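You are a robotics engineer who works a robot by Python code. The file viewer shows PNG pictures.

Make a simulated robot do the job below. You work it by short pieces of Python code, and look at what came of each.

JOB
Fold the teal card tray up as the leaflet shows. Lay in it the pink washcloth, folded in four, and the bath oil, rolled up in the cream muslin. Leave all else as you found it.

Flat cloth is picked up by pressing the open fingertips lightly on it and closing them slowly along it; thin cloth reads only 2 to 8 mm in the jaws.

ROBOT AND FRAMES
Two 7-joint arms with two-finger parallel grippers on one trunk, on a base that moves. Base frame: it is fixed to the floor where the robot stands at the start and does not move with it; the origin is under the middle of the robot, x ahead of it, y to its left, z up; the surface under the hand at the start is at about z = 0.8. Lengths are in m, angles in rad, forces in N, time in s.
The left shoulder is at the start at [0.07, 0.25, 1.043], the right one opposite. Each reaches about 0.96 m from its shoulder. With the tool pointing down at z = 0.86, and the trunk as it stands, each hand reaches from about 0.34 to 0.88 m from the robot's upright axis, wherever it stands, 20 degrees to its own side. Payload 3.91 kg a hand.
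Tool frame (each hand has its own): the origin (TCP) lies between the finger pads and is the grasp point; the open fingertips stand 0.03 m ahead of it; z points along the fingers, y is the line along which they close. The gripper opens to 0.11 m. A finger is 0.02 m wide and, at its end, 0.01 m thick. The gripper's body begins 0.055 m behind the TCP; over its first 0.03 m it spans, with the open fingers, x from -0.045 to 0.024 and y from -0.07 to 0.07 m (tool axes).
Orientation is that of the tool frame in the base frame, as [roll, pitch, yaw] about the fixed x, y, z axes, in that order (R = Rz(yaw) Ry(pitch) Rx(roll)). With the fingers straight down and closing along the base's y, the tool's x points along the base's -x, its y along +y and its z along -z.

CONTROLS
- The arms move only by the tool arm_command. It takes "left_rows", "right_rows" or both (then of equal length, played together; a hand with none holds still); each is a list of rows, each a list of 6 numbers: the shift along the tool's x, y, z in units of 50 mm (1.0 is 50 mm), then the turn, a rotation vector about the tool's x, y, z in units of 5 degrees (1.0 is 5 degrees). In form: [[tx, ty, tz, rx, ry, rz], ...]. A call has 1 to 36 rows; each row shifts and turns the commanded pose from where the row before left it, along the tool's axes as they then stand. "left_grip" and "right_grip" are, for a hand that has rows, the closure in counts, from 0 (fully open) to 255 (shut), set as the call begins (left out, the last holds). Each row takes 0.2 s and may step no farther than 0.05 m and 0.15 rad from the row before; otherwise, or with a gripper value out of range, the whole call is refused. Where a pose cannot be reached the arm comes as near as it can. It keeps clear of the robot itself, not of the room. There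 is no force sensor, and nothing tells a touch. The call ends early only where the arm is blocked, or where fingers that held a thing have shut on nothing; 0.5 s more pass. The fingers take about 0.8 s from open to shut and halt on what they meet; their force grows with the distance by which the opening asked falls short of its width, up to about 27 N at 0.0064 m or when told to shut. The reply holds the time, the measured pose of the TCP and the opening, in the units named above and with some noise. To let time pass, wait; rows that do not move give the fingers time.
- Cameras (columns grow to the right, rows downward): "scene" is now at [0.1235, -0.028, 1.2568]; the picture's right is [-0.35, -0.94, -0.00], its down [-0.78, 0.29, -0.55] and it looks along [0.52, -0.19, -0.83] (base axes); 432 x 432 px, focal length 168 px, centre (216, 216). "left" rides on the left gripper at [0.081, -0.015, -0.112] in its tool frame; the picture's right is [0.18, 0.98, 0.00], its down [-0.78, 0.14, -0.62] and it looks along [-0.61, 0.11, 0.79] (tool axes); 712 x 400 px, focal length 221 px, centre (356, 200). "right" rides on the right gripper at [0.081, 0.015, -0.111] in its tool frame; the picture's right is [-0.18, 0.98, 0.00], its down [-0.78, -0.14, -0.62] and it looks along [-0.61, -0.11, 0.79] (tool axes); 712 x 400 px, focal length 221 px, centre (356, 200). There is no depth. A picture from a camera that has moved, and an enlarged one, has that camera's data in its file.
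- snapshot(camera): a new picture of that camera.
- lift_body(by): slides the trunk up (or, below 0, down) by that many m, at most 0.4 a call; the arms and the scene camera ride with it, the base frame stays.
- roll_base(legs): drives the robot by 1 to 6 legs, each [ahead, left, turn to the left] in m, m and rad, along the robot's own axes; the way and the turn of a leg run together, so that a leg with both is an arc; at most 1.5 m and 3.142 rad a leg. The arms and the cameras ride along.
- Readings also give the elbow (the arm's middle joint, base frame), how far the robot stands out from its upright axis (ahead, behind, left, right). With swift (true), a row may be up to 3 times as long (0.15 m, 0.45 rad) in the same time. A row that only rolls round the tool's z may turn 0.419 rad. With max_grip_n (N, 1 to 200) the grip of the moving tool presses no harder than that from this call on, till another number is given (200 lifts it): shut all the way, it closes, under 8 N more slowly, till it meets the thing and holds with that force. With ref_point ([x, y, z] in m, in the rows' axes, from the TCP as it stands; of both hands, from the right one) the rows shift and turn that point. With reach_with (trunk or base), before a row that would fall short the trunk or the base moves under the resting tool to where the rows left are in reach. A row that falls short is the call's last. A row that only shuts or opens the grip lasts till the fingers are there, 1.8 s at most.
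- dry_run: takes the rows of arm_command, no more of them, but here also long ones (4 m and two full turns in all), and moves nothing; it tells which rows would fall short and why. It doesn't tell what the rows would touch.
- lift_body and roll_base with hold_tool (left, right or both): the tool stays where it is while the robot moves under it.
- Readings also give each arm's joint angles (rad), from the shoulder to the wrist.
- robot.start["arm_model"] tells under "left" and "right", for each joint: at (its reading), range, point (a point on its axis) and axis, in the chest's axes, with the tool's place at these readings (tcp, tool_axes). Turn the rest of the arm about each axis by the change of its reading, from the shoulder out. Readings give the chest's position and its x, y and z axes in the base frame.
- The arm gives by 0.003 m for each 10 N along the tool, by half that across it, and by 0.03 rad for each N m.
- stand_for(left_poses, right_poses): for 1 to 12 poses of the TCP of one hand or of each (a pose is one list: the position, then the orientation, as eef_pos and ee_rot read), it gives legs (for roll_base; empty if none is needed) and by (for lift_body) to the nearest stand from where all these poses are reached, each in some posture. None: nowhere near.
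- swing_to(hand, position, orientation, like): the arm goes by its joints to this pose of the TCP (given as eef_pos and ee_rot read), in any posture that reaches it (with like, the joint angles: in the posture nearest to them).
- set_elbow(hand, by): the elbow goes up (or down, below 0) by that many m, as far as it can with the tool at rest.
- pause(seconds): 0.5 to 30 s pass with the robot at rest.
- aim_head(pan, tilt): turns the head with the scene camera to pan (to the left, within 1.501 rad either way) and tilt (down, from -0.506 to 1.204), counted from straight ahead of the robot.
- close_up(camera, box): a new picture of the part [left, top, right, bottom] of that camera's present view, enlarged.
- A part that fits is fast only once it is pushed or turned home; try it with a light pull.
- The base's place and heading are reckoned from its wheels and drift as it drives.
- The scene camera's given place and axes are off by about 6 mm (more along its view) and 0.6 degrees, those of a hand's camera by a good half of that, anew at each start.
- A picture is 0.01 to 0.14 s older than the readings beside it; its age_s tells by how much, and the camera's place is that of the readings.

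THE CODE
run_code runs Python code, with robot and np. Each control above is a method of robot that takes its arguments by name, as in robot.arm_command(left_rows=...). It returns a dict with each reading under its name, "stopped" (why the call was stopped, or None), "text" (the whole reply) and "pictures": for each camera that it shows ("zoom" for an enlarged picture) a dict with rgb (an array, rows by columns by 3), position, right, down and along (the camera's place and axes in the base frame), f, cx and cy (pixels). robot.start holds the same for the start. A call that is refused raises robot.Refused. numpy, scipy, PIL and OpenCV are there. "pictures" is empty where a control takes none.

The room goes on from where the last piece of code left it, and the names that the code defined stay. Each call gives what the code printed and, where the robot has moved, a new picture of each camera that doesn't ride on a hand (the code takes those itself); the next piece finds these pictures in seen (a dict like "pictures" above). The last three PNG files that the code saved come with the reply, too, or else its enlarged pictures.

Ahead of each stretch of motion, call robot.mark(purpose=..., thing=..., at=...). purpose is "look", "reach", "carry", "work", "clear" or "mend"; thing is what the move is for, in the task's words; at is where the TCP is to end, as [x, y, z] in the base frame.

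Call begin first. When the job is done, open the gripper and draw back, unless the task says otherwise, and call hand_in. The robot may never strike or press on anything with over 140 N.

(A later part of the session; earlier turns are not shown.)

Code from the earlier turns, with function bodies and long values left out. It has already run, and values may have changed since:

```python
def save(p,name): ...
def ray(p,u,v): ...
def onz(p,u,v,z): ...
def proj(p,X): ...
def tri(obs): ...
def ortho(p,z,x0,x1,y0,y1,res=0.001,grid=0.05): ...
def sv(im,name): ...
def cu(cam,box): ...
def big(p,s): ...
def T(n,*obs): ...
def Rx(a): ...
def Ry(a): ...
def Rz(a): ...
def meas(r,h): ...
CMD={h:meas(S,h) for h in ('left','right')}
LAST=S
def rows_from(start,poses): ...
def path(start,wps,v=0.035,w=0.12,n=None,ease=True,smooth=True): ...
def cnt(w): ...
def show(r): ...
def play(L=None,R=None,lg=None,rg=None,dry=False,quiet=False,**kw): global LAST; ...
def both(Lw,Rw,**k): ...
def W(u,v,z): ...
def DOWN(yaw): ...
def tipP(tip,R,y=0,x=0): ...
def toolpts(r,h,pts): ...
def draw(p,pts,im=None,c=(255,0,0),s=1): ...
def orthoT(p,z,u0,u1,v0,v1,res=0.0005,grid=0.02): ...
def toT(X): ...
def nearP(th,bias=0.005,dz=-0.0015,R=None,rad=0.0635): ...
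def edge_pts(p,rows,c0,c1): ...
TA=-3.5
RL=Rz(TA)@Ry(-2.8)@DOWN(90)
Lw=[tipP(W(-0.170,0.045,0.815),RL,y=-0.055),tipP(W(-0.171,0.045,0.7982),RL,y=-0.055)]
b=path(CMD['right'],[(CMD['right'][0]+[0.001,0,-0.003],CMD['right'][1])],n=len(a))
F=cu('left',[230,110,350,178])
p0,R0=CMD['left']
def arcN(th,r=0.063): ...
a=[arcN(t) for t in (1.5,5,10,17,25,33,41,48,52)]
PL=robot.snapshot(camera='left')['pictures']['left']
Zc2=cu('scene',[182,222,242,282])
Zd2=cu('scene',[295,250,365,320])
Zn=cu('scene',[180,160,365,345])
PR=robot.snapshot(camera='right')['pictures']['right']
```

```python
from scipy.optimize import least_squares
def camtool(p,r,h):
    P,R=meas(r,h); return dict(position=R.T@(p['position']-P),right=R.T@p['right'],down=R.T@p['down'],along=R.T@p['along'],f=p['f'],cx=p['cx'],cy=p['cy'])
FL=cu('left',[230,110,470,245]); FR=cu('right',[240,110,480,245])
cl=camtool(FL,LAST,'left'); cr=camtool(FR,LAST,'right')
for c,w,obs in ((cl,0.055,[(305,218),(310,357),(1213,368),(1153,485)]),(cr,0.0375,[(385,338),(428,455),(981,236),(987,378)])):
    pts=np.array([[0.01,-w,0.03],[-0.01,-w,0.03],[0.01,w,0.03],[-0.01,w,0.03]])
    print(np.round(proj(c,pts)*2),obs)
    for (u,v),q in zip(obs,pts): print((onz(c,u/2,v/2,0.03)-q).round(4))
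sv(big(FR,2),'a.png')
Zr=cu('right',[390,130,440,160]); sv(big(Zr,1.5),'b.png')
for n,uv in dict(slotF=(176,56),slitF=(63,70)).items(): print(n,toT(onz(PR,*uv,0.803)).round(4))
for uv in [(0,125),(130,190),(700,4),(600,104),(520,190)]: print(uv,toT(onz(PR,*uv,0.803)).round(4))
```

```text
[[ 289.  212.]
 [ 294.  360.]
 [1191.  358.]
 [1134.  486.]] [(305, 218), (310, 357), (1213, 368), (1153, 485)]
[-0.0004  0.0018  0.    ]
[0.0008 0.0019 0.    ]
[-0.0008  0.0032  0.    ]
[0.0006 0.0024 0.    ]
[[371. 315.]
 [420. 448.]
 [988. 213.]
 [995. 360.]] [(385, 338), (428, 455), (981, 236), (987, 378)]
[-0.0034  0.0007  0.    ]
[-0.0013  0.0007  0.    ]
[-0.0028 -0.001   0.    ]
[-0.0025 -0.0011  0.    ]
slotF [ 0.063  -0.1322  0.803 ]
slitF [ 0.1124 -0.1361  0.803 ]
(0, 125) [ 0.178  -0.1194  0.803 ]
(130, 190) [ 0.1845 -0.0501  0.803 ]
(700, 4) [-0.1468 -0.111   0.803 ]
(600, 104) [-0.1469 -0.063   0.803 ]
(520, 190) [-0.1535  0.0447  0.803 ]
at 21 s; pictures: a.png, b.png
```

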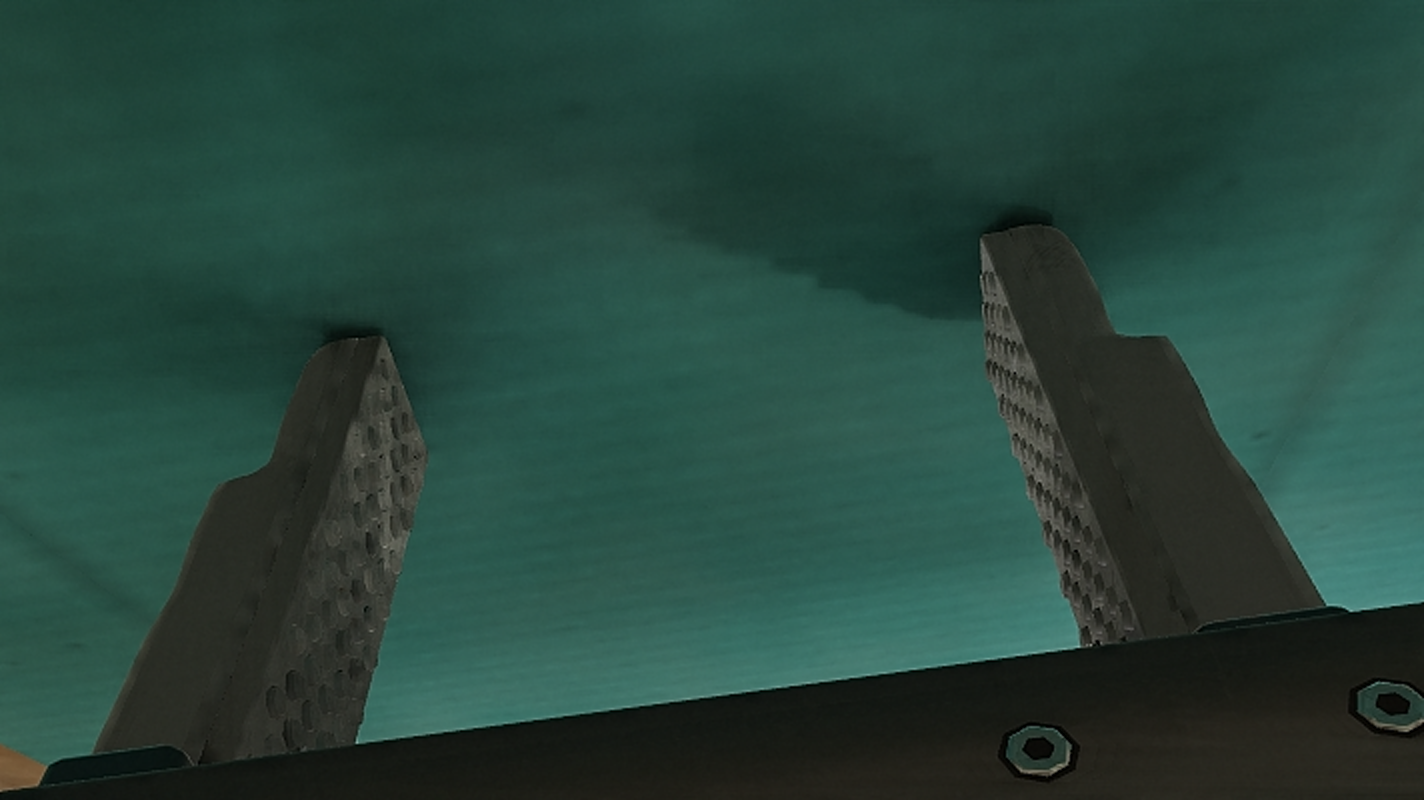

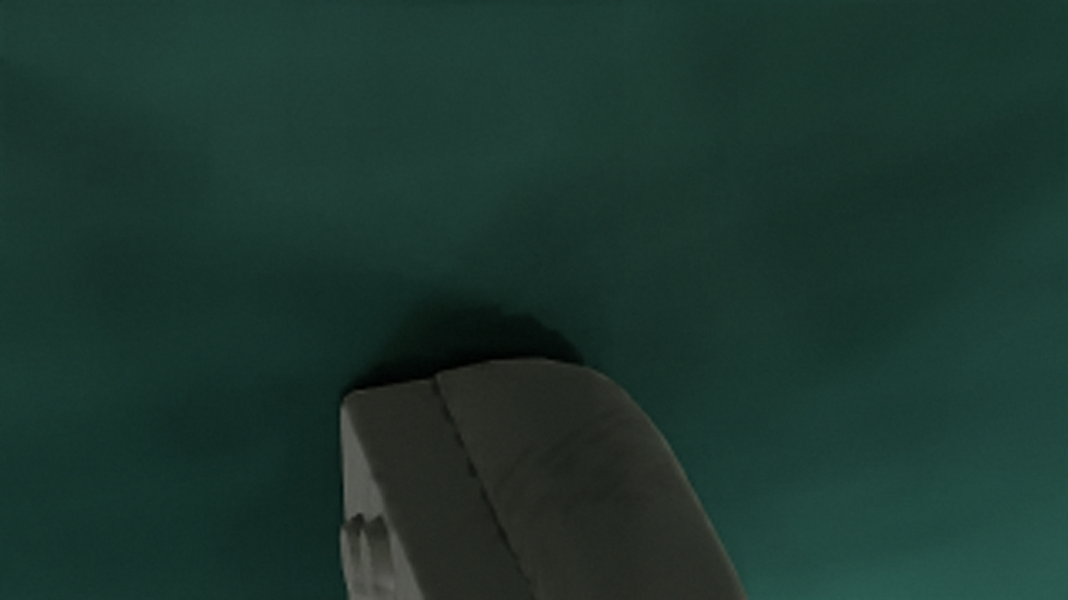

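```python
TC=W(0.0075,0,0)[:2]; TA=-4.7
RL=Rz(TA)@Ry(-2.0)@DOWN(90)
RS=Rz(TA)@Ry(1.0)@DOWN(-90)    # far finger lower; tool y = -u
print(RS.round(3))
Lw=[tipP(W(-0.168,0.035,0.82),RL,y=-0.055),tipP(W(-0.170,0.035,0.806),RL,y=-0.055)]
Rw=[(CMD['right'][0]+[0.01,0,0.03],CMD['right'][1]),tipP(W(0.174,-0.035,0.82),RS,y=-0.055),tipP(W(0.174,-0.035,0.807),RS,y=-0.055)]
robot.mark(purpose='mend',thing='teal card tray, near long wall',at=list(Rw[-1][0]))
a,b=both(Lw,Rw,v=0.022)
r=play(a,b,lg=0.11,rg=0.11,max_grip_n=200)
FL=cu('left',[230,110,470,245]); FR=cu('right',[240,110,480,245])
sv(big(FL,1.5),'a.png'); sv(big(FR,1.5),'b.png')
for F in (FL,FR):
    for uv in edge_pts(F,[20,100,200,280],60,400): print(np.round(uv,1),toT(onz(F,*uv,0.803)).round(4))
```

```text
[[-0.082 -0.996 -0.017]
 [-0.997  0.082  0.001]
 [-0.     0.017 -1.   ]]
left pos [ 0.3677 -0.3692  0.8382] err mm [-0.8  1.   0.3] rot [-0.  -0.1  0.3] w 0.11
right pos [ 0.5964 -0.4575  0.8386] err mm [-1.2  1.7  0.6] rot [-0.1  0.2  0.1] w 0.1098
[188.5  20.5] [-0.1619  0.0659  0.803 ]
[187.6 100.5] [-0.1619  0.0472  0.803 ]
[186.1 200.5] [-0.162   0.0191  0.803 ]
[185.2 280.5] [-0.162  -0.0083  0.803 ]
[71.5 20.5] [ 0.1706 -0.0794  0.803 ]
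[106.9 100.5] [ 0.1703 -0.0604  0.803 ]
[151.5 200.5] [ 0.1698 -0.0318  0.803 ]
[186.2 280.5] [ 0.1696 -0.004   0.803 ]
at 23 s; pictures: scene, a.png, b.png
```

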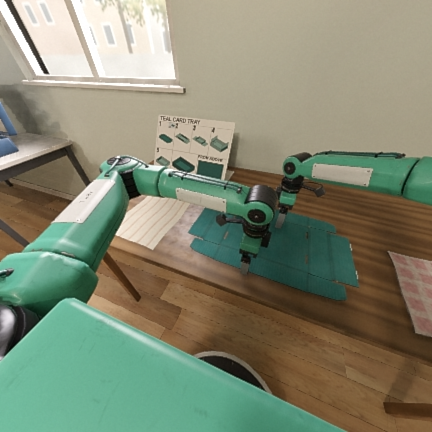

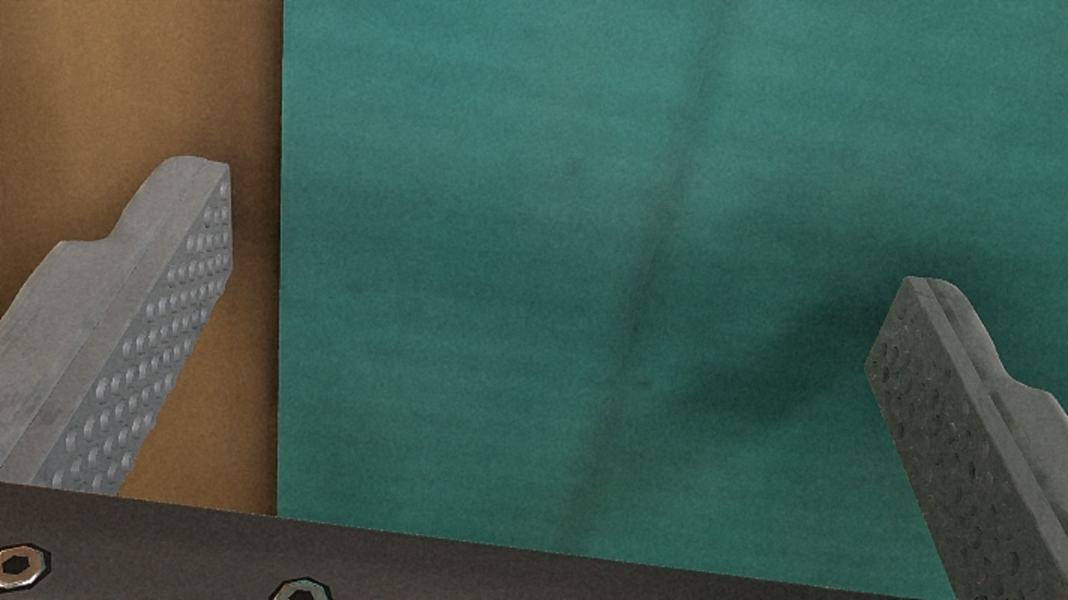

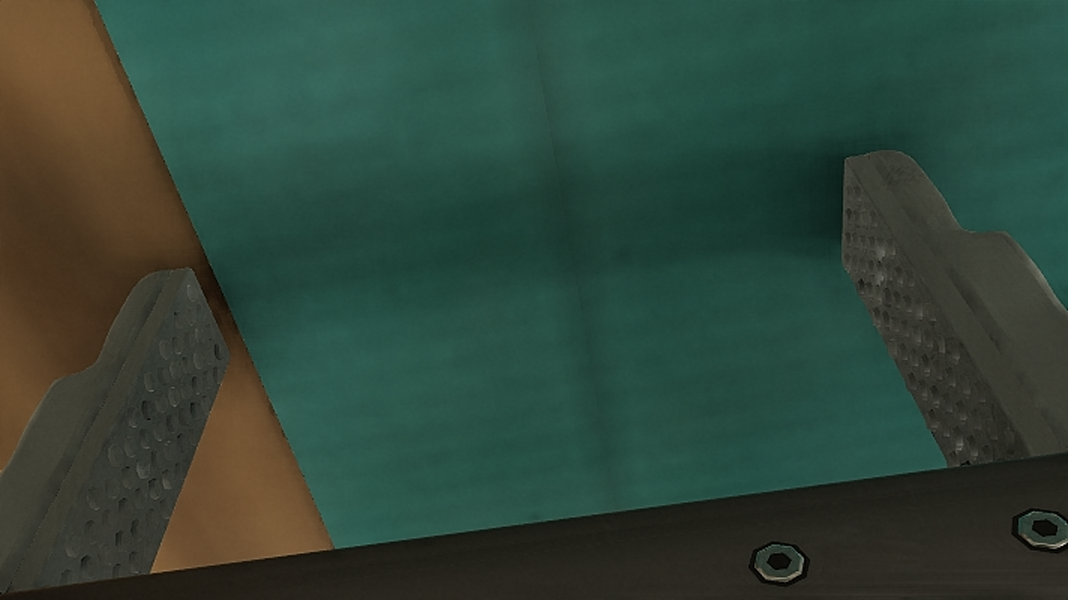

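```python
a=path(CMD['left'],[tipP(W(-0.168,0.035,0.7975),RL,y=-0.055)],n=4)
b=[tipP(W(u,-0.035,z),RS,y=-0.055) for u,z in ((0.174,0.804),(0.1735,0.801),(0.171,0.798),(0.170,0.7945))]
robot.mark(purpose='work',thing='teal card tray, near long wall',at=list(a[-1][0]))
r=play(a,b)
r=play([CMD['left']]*3,lg=0.065,max_grip_n=14)
FL=cu('left',[230,110,470,245]); FR=cu('right',[240,110,480,245])
sv(big(FL,1.5),'a.png'); sv(big(FR,1.5),'b.png')
```

```text
left pos [ 0.3694 -0.3693  0.8321] err mm [-1.1  1.   2.7] rot [0.1 0.4 0.1] w 0.11
right pos [ 0.595  -0.4575  0.8333] err mm [1.4 1.4 7.8] rot [-0.1 -0.2  0.1] w 0.1095
left pos [ 0.3651 -0.3687  0.8319] err mm [-5.4  1.6  2.5] rot [ 0.1  0.4 -0.2] w 0.089
right pos [ 0.5948 -0.458   0.8333] err mm [1.2 0.9 7.8] rot [-0.1 -0.2 -0. ] w 0.11
at 30 s; pictures: scene, a.png, b.png
```

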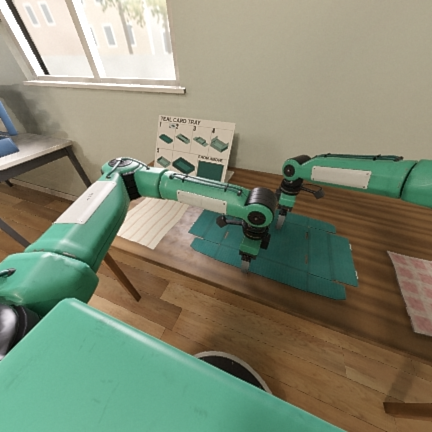

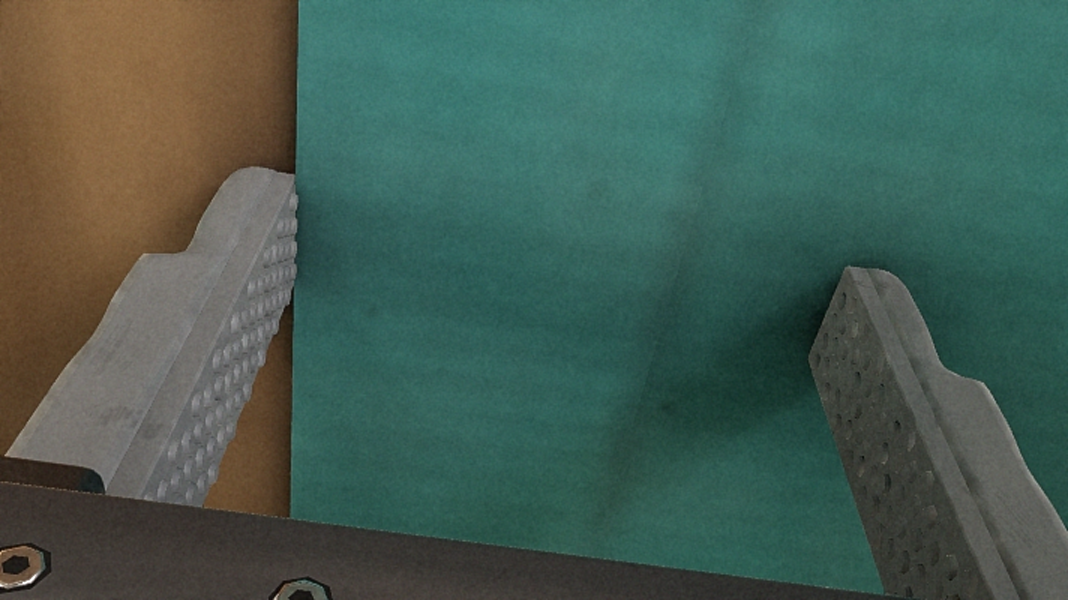

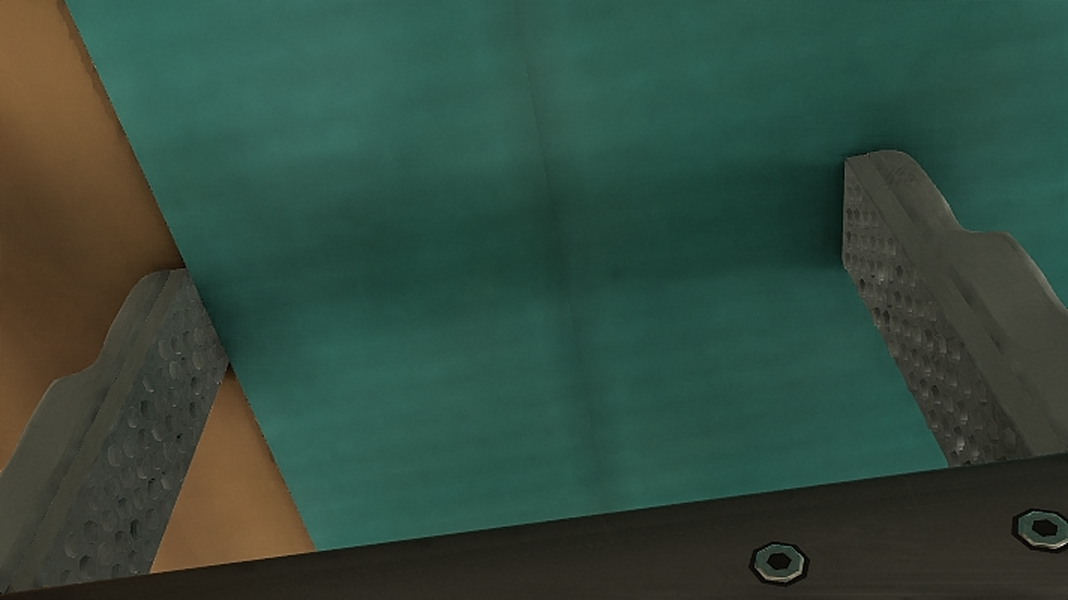

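```python
p0,R0=CMD['left']
a=[arcN(t) for t in (2,7,14,22,29,33)]
robot.mark(purpose='work',thing='teal card tray, near long wall',at=list(a[-1][0]))
r=play(a)
PL=robot.snapshot(camera='left')['pictures']['left']; save(PL,'a.png')
save(cu('scene',[180,160,365,345]),'c.png')
```

```text
left pos [ 0.3734 -0.3687  0.8647] err mm [-7.2  2.5  1. ] rot [ 0.6  1.9 -0.7] w 0.076
right pos [ 0.5979 -0.4596  0.8334] err mm [ 4.3 -0.7  7.9] rot [-0.1 -0.3 -0.5] w 0.11
at 32 s; pictures: scene, a.png, c.png
```

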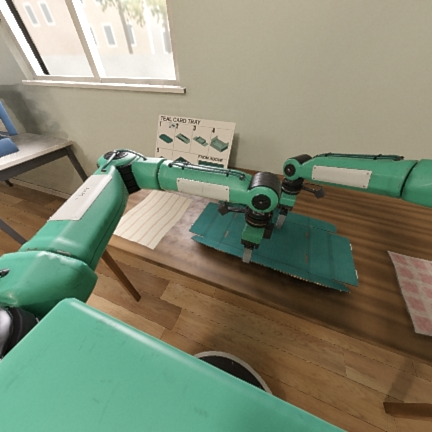

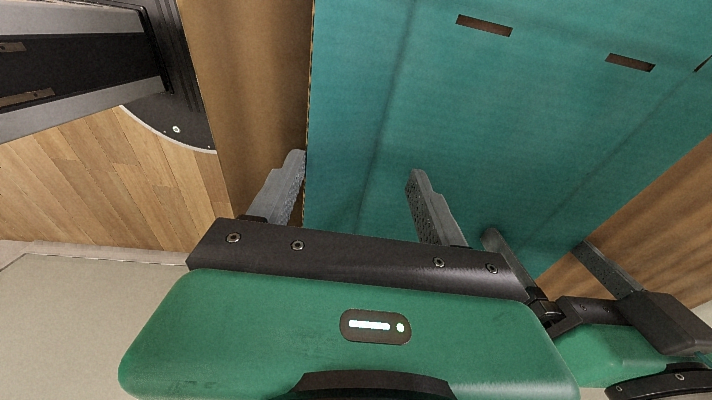

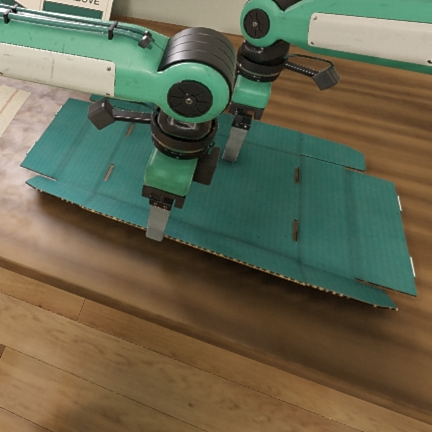

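```python
Zc2=cu('scene',[182,215,242,275]); Zd2=cu('scene',[295,245,365,315])
sv(np.hstack([big(Zc2,1.8),big(Zd2,1.8)]),'c.png')
FL=cu('left',[230,110,470,245]); sv(big(FL,1.5),'a.png')
PR=robot.snapshot(camera='right')['pictures']['right']; save(PR,'b.png')
for n,uv in dict(slotN=(484,25),slotF=(630,62.5),slitF=(695,71)).items(): print(n,toT(onz(PL,*uv,0.803)).round(4))
print('pad',toT(toolpts(LAST,'left',[[0,-0.038,0.03]])[0]))
```

```text
slotN [-0.0462  0.1339  0.803 ]
slotF [0.0618 0.1316 0.803 ]
slitF [0.111  0.1346 0.803 ]
pad [-0.14927756  0.03754848  0.83464025]
at 33 s; pictures: c.png, a.png, b.png
```

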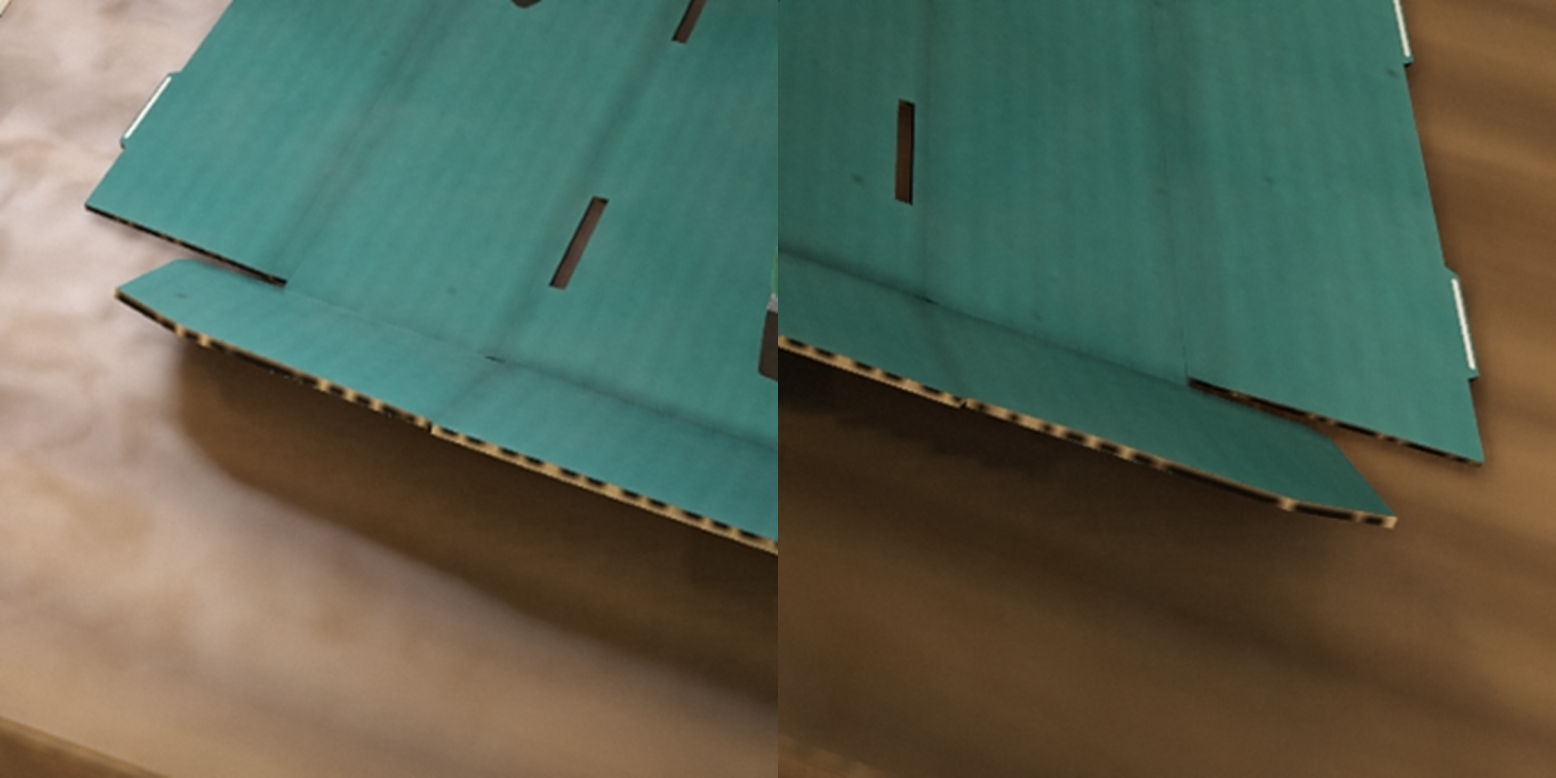

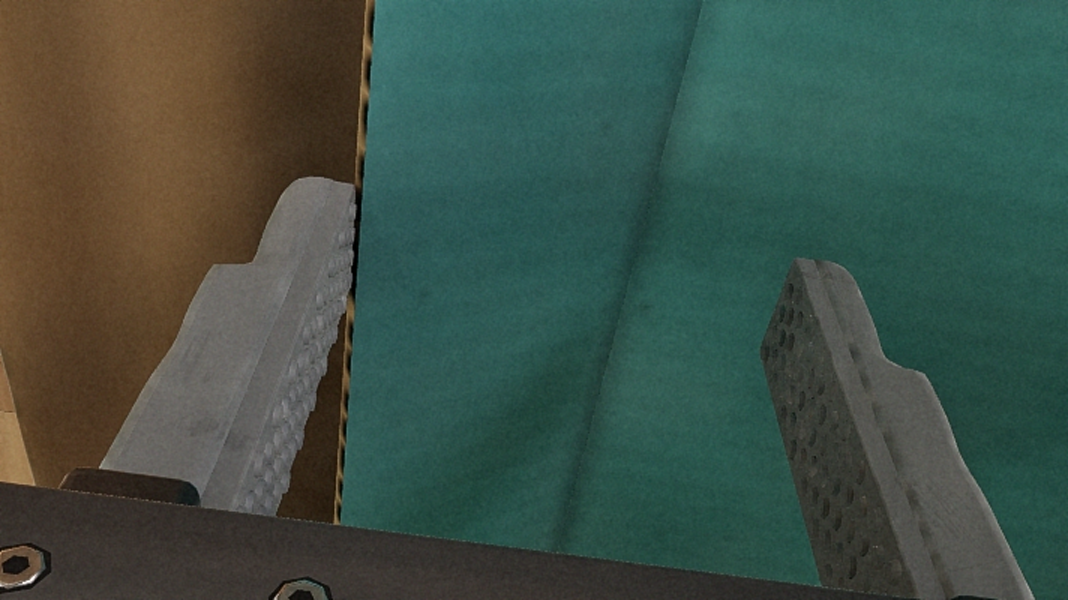

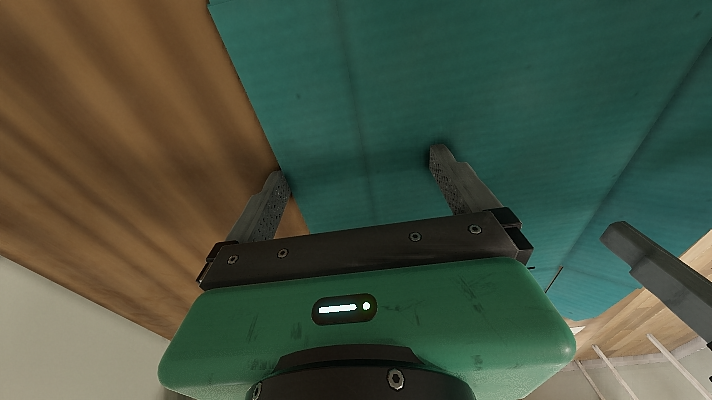

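```python
def RLn(a): return Rz(TA)@Ry(-a)@DOWN(90)
UC=-0.099
def padN(u,z,lean,v=0.037,w=0.065): return tipP(W(u,v,z),RLn(lean),y=-w/2)
print(toT(CMD['left'][0]+CMD['left'][1]@[0,-0.0325,0.03]))
def polN(th,r,lean,v): 
    t=np.radians(th); return padN(UC-r*np.cos(t),0.802+r*np.sin(t),lean,v)
Lw=[padN(-0.137,0.842,8),padN(-0.131,0.846,14),padN(-0.118,0.847,16),polN(90,0.045,16,0.042),polN(110,0.045,16,0.048),polN(128,0.045,16,0.052)]
a=path(CMD['left'],Lw,v=0.011,w=0.07)
robot.mark(purpose='work',thing='teal card tray, near long wall',at=list(a[-1][0]))
r=play(a,max_grip_n=7)
PL=robot.snapshot(camera='left')['pictures']['left']; save(PL,'a.png')
PR=robot.snapshot(camera='right')['pictures']['right']; save(PR,'b.png')
save(cu('scene',[180,160,365,345]),'c.png')
```

```text
[-0.13534995  0.035       0.8325975 ]
left pos [ 0.4364 -0.3575  0.8754] err mm [-1.   1.3  0.1] rot [-0.  -0.1  0.1] w 0.0665
right pos [ 0.5953 -0.4583  0.8332] err mm [1.7 0.6 7.7] rot [-0.2 -0.2 -0.2] w 0.11
at 36 s; pictures: scene, a.png, b.png, c.png
```

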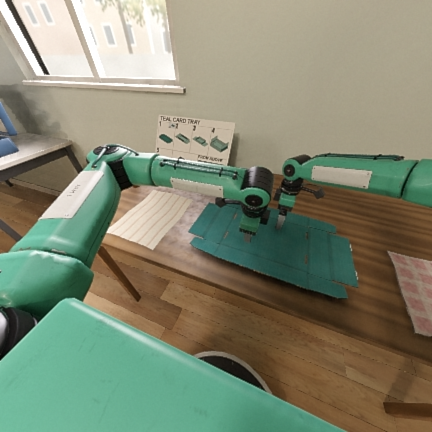

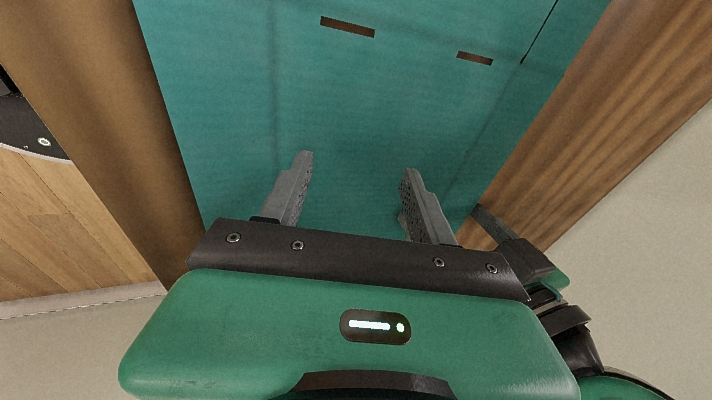

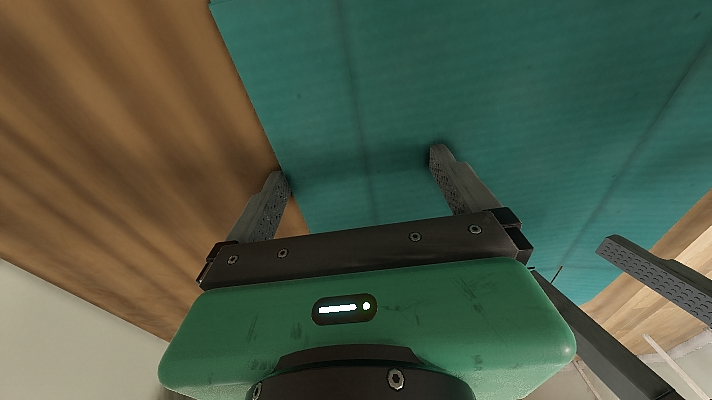

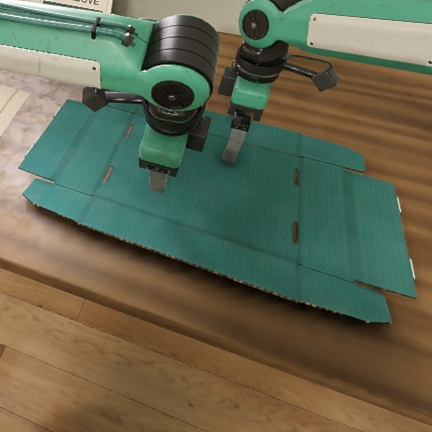

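```python
Zc2=cu('scene',[182,215,242,275]); Zd2=cu('scene',[295,245,365,315])
sv(np.hstack([big(Zc2,1.8),big(Zd2,1.8)]),'c.png')
for n,uv in dict(slotN=(347.5,27),slotF=(475,58.5),slitF=(521,63)).items(): print(n,toT(onz(PL,*uv,0.803)).round(4))
def onarc(p,uv,uc,r,sgn=-1,zc=0.803):
    o,d=ray(p,*uv); o=toT(o); d=Rz(TA).T@d
    o2=np.array([o[0]-uc,o[2]-zc]); d2=d[[0,2]]
    A=d2@d2;B=2*o2@d2;C=o2@o2-r*r; D=B*B-4*A*C
    out=[]
    if D<0: return None
    for t in ((-B-np.sqrt(D))/(2*A),(-B+np.sqrt(D))/(2*A)):
        X=o+d*t; out.append((round(np.degrees(np.arctan2(X[2]-zc,sgn*(X[0]-uc))),1),X.round(4)))
    return out
for uv in edge_pts(PL,[5,60,120,180],100,260): print(np.round(uv,1),toT(onz(PL,*uv,0.803)).round(4),onarc(PL,uv,-0.1,0.0615))
Zn=cu('scene',[180,160,365,345])
sv(np.vstack([orthoT(Zn,0.797,-0.2,0.0,-0.3,0.3)]),'b.png')
```

```text
slotN [-0.0492  0.1347  0.803 ]
slotF [0.0589 0.1332 0.803 ]
slitF [0.1084 0.1372 0.803 ]
[133.3   5.5] [-0.1618  0.1237  0.803 ] [(np.float64(41.2), array([-0.1463,  0.1264,  0.8435])), (np.float64(0.7), array([-0.1615,  0.1238,  0.8037]))]
[151.   60.5] [-0.162   0.0994  0.803 ] [(np.float64(40.8), array([-0.1466,  0.1076,  0.8432])), (np.float64(1.2), array([-0.1615,  0.0997,  0.8043]))]
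[170.2 120.5] [-0.1623  0.0645  0.803 ] [(np.float64(40.1), array([-0.147 ,  0.0804,  0.8426])), (np.float64(2.1), array([-0.1615,  0.0654,  0.8052]))]
[189.3 180.5] [-0.1629  0.0158  0.803 ] [(np.float64(39.0), array([-0.1478,  0.0421,  0.8417])), (np.float64(3.5), array([-0.1614,  0.0184,  0.8068]))]
at 36 s; pictures: c.png, b.png
```

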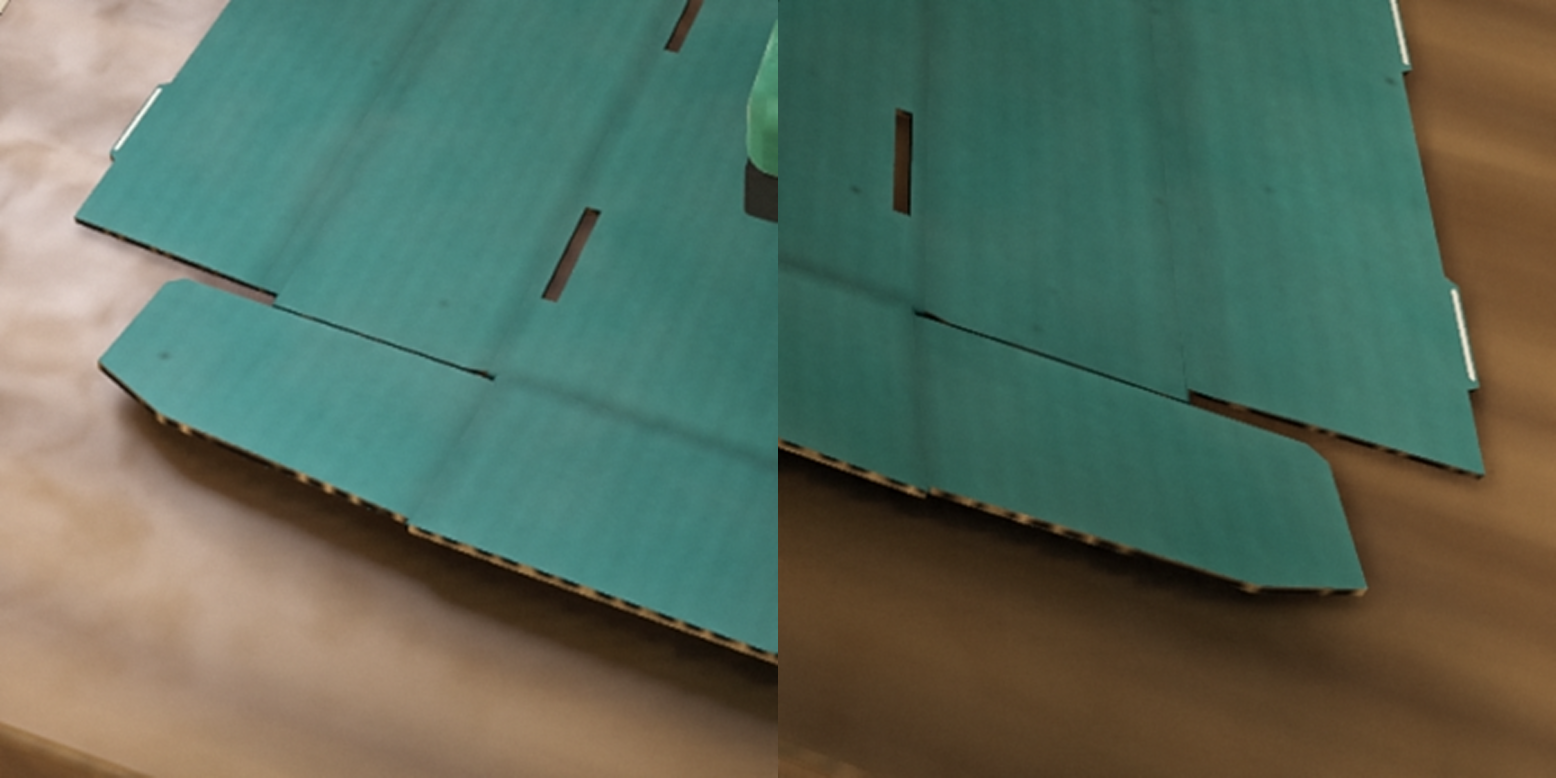

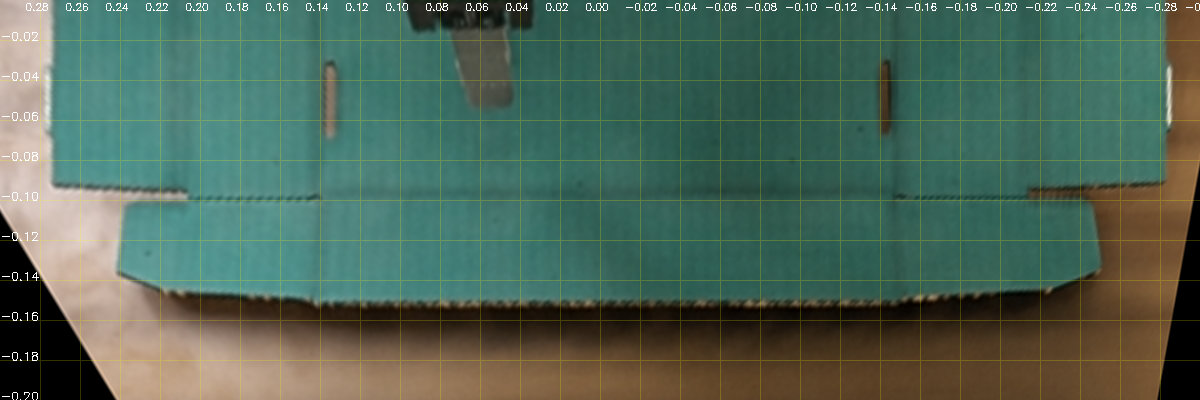

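```python
UC=-0.101
def edgeN(th): 
    t=np.radians(th); return np.array([UC-0.0625*np.cos(t),0.801+0.0625*np.sin(t)])
Lw=[padN(-0.15,0.838,26,0.04),padN(-0.172,0.822,30,0.04),padN(-0.171,0.808,30,0.04),padN(-0.157,0.806,30,0.04)]
robot.mark(purpose='mend',thing='teal card tray, near long wall',at=list(Lw[-1][0]))
a=path(CMD['left'],Lw,v=0.022)
a2=path(a[-1],[padN(*(edgeN(t)+[0.006,-0.009]),30,0.04) for t in (20,30,40)],v=0.011)
r=play(a+a2)
PL=robot.snapshot(camera='left')['pictures']['left']; save(PL,'a.png')
save(cu('scene',[180,160,365,345]),'c.png')
```

```text
left pos [ 0.3513 -0.3627  0.8742] err mm [-4.   1.4 -0.2] rot [-0.1  0.7 -0.3] w 0.0655
right pos [ 0.5954 -0.4583  0.8333] err mm [1.8 0.6 7.8] rot [-0.2 -0.1 -0.2] w 0.11
at 39 s; pictures: scene, a.png, c.png
```

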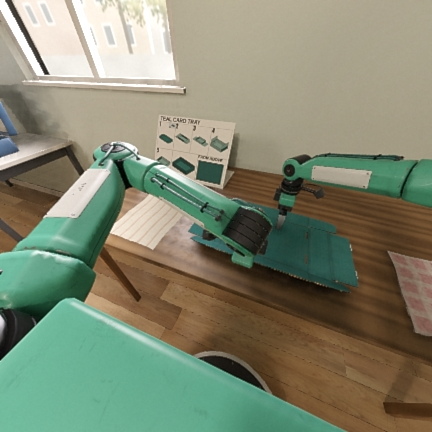

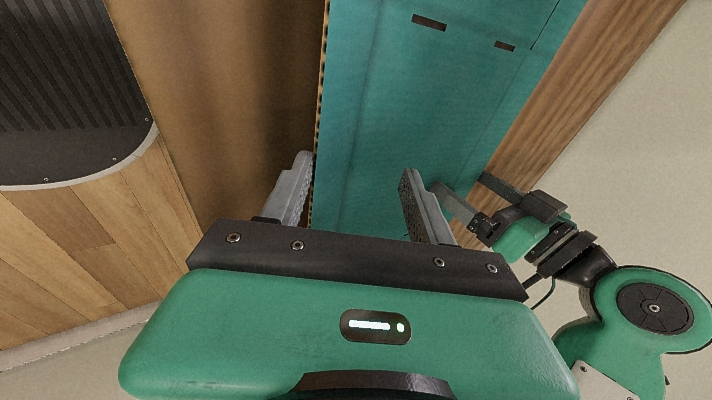

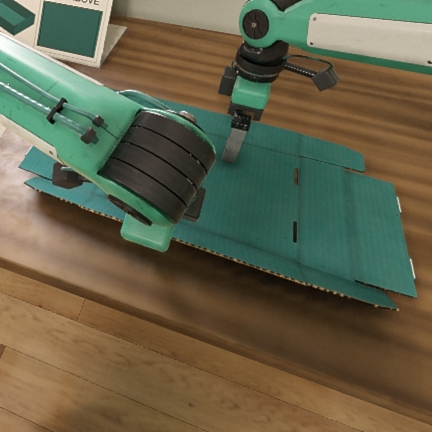

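```python
FL=cu('left',[240,120,400,230]); sv(big(FL,2),'a.png')
print('pad',toT(toolpts(LAST,'left',[[0,-0.0328,0.03]])[0]))
for uv in edge_pts(PL,[5,60,120,180,220],290,360): print(np.round(uv,1),onarc(PL,uv,-0.099,0.0615))
sv(big(cu('scene',[295,245,365,315]),1.8),'c.png')
PR=robot.snapshot(camera='right')['pictures']['right']; save(PR,'b.png')
```

```text
pad [-0.14776241  0.04096224  0.83198343]
[329.2   5.5] [(np.float64(38.5), array([-0.1471,  0.1288,  0.8413])), (np.float64(-85.8), array([-0.1035,  0.1329,  0.7417]))]
[325.1  60.5] [(np.float64(38.6), array([-0.1471,  0.1073,  0.8413])), (np.float64(-85.9), array([-0.1034,  0.0939,  0.7417]))]
[319.9 120.5] [(np.float64(38.2), array([-0.1473,  0.0761,  0.841 ])), (np.float64(-85.3), array([-0.1041,  0.0377,  0.7417]))]
[313.9 180.5] [(np.float64(37.1), array([-0.1481,  0.0321,  0.8401])), (np.float64(-83.3), array([-0.1062, -0.0405,  0.7419]))]
[310.8 220.5] [(np.float64(36.9), array([-0.1482, -0.0084,  0.8399])), (np.float64(-82.9), array([-0.1066, -0.1125,  0.742 ]))]
at 39 s; pictures: a.png, c.png, b.png
```

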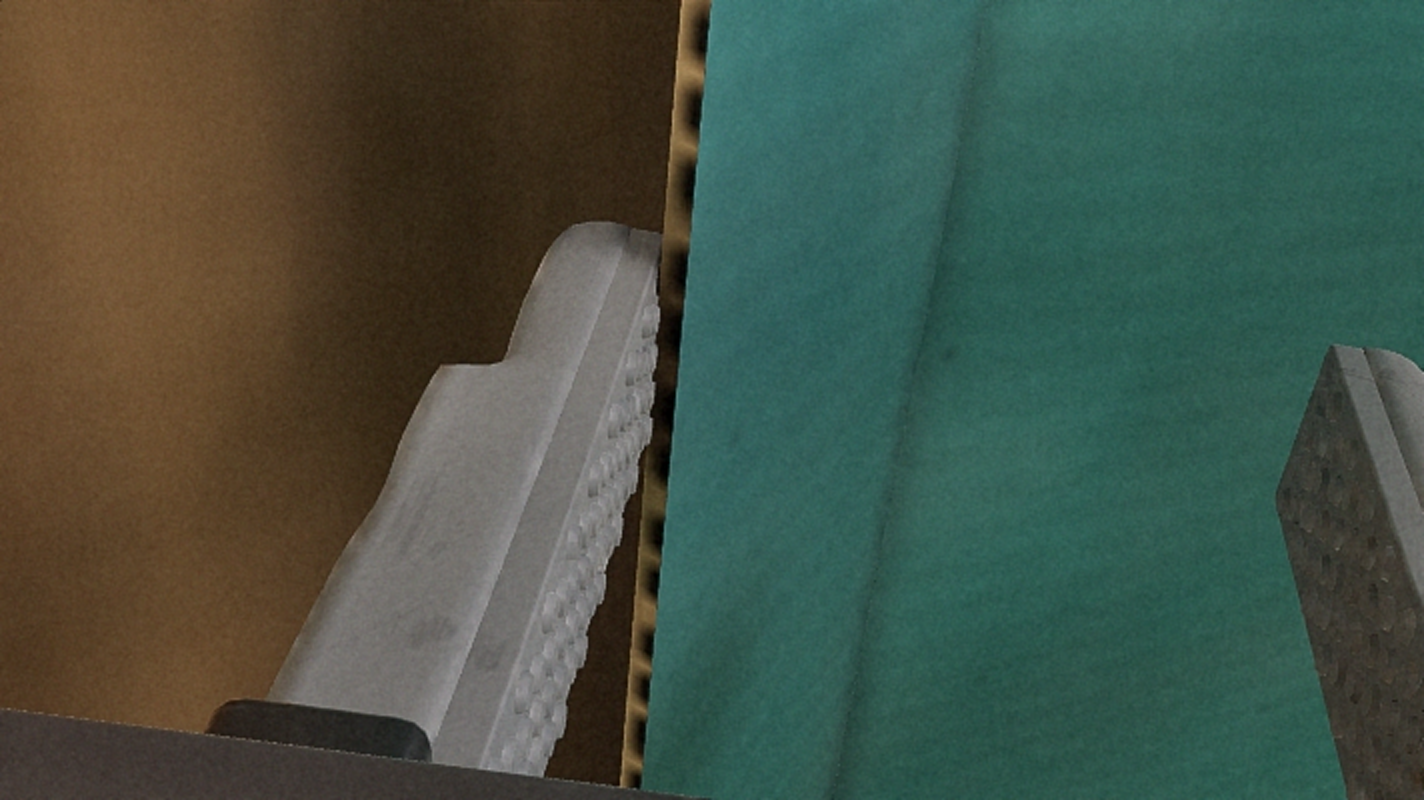

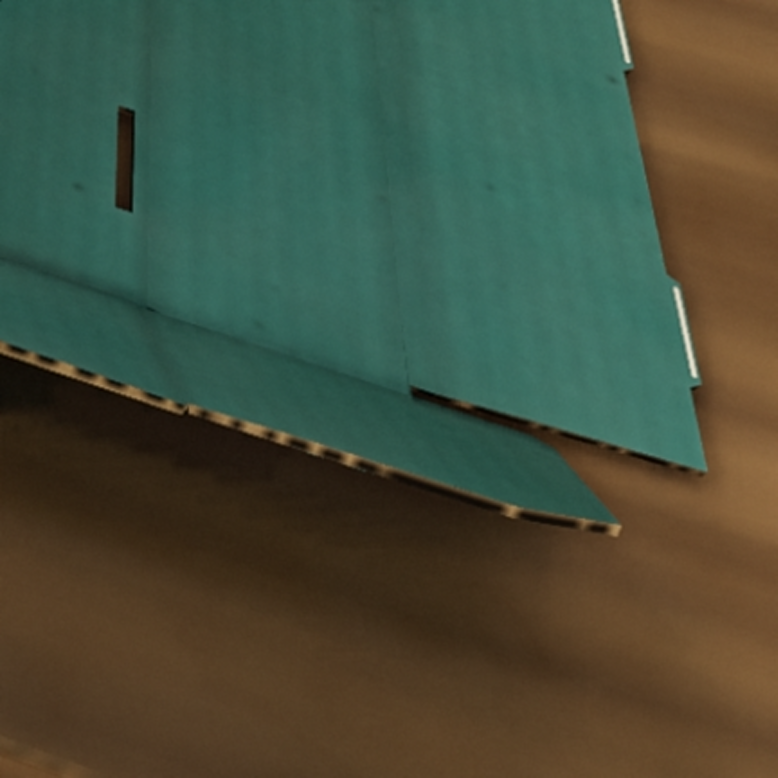

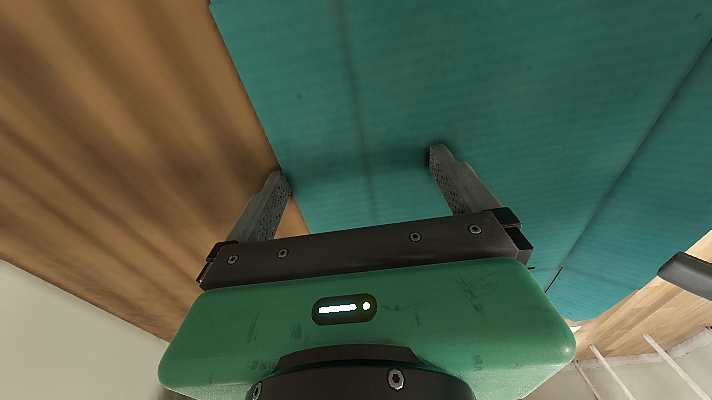

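```python
Lw=[polN(50,0.051,30,0.04),polN(65,0.049,30,0.04),polN(80,0.048,27,0.04),polN(95,0.048,23,0.04),polN(110,0.048,19,0.04),polN(123,0.048,16,0.04)]
a=path(CMD['left'],Lw,v=0.011,w=0.07)
robot.mark(purpose='work',thing='teal card tray, near long wall',at=list(a[-1][0]))
r=play(a)
PL=robot.snapshot(camera='left')['pictures']['left']; save(PL,'a.png')
PR=robot.snapshot(camera='right')['pictures']['right']; save(PR,'b.png')
save(cu('scene',[180,160,365,345]),'c.png')
```

```text
left pos [ 0.4307 -0.3701  0.8827] err mm [-2.2  0.3  2.6] rot [ 0.   0.3 -0.3] w 0.0643
right pos [ 0.5954 -0.4583  0.8332] err mm [1.8 0.6 7.7] rot [-0.1 -0.2 -0.2] w 0.1098
at 41 s; pictures: scene, a.png, b.png, c.png
```

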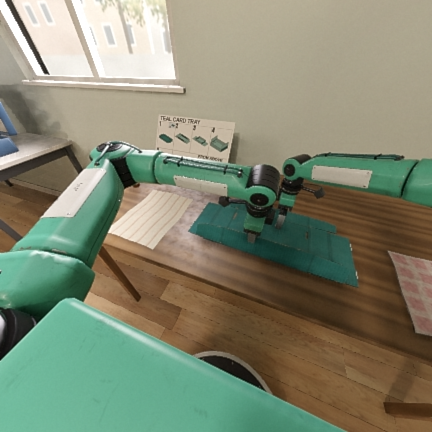

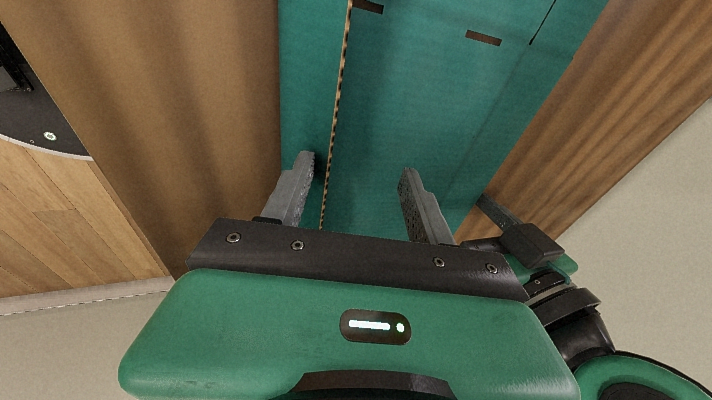

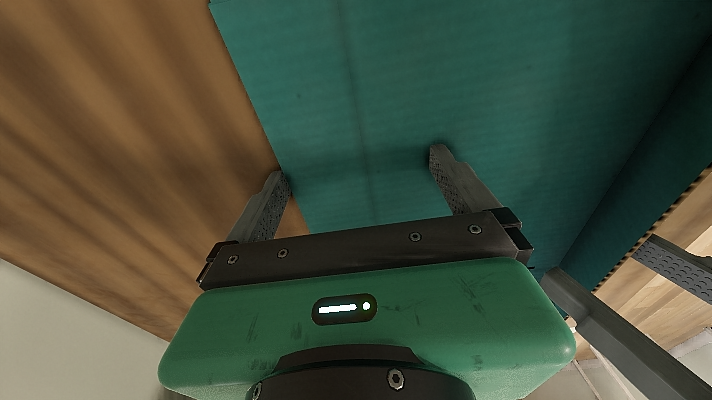

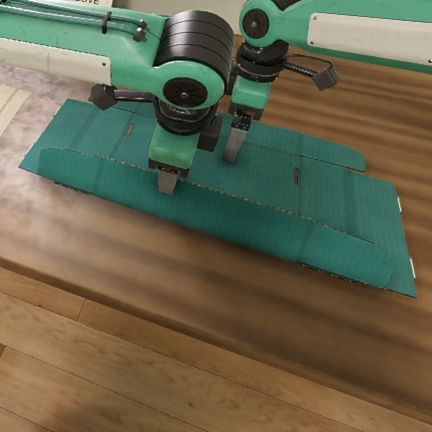

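```python
for uv in [(350,5),(342,70),(332,150),(323,220)]: print(uv,onarc(PL,uv,-0.099,0.0625,zc=0.802))
a=path(CMD['left'],[polN(100,0.049,14,0.04),polN(75,0.053,10,0.04)],v=0.014,w=0.07)
robot.mark(purpose='clear',thing='teal card tray, near long wall',at=list(a[-1][0]))
r=play(a)
PL=robot.snapshot(camera='left')['pictures']['left']; save(PL,'a.png')
PR=robot.snapshot(camera='right')['pictures']['right']; save(PR,'b.png')
save(cu('scene',[180,160,365,345]),'c.png')
```

```text
(350, 5) [(np.float64(122.9), array([-0.065 ,  0.13  ,  0.8545])), (np.float64(-150.9), array([-0.0444,  0.1347,  0.7716]))]
(342, 70) [(np.float64(122.8), array([-0.0652,  0.1035,  0.8546])), (np.float64(-150.6), array([-0.0445,  0.0914,  0.7713]))]
(332, 150) [(np.float64(122.4), array([-0.0655,  0.0567,  0.8548])), (np.float64(-150.0), array([-0.0449,  0.0147,  0.7707]))]
(323, 220) [(np.float64(121.6), array([-0.0663, -0.0072,  0.8552])), (np.float64(-148.7), array([-0.0456, -0.0918,  0.7695]))]
left pos [ 0.3958 -0.367   0.8888] err mm [-1.2  0.5  0.4] rot [-0.  -0.2  0. ] w 0.0643
right pos [ 0.5953 -0.4583  0.8332] err mm [1.7 0.6 7.7] rot [-0.2 -0.2 -0.2] w 0.11
at 43 s; pictures: scene, a.png, b.png, c.png
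```

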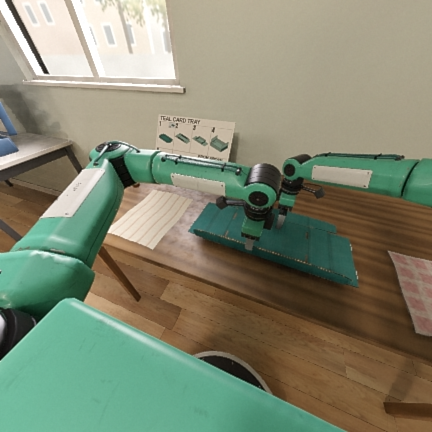

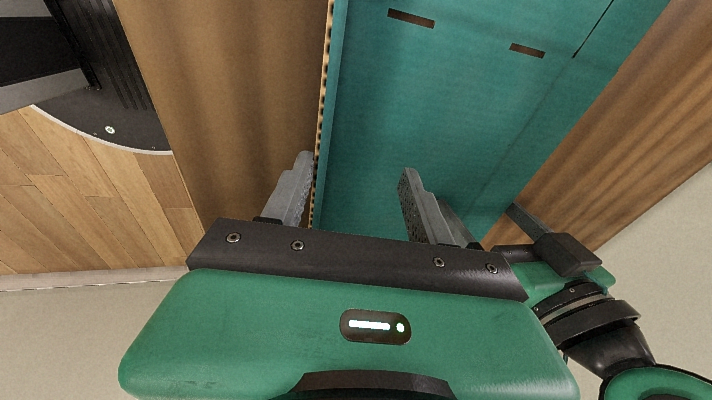

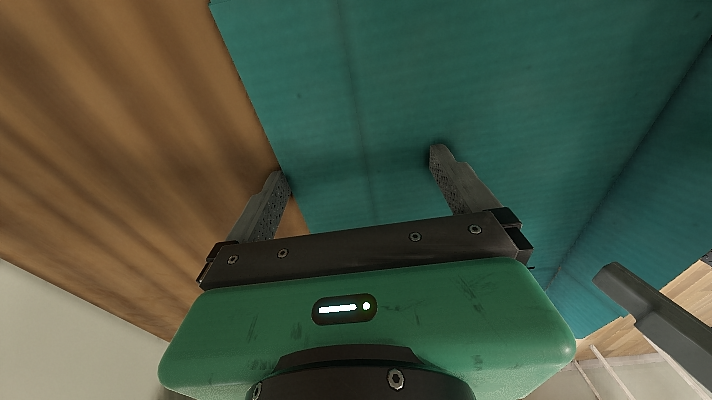

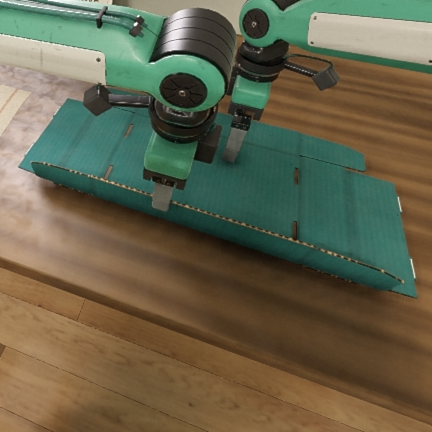

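```python
for uv in [(331,5),(325,70),(317,150),(311,220)]: print(uv,onarc(PL,uv,-0.099,0.0625,zc=0.802))
FL=cu('left',[270,130,370,200]); sv(big(FL,2),'a.png')
sv(big(cu('scene',[235,230,265,260]),1.8),'c.png')
print('pad',toT(toolpts(LAST,'left',[[0,-0.0322,0.03],[0,-0.0322,0.02]])[0]))
```

```text
(331, 5) [(np.float64(78.2), array([-0.1117,  0.1287,  0.8632])), (np.float64(-87.9), array([-0.1013,  0.1342,  0.7395]))]
(325, 70) [(np.float64(78.0), array([-0.112 ,  0.1027,  0.8631])), (np.float64(-87.4), array([-0.1019,  0.084 ,  0.7396]))]
(317, 150) [(np.float64(77.1), array([-0.1129,  0.0565,  0.8629])), (np.float64(-85.8), array([-0.1036, -0.0046,  0.7397]))]
(311, 220) [(np.float64(76.7), array([-0.1134, -0.0067,  0.8628])), (np.float64(-85.0), array([-0.1045, -0.1259,  0.7397]))]
pad [-0.11553952  0.04037712  0.85358337]
at 43 s; pictures: a.png, c.png
```

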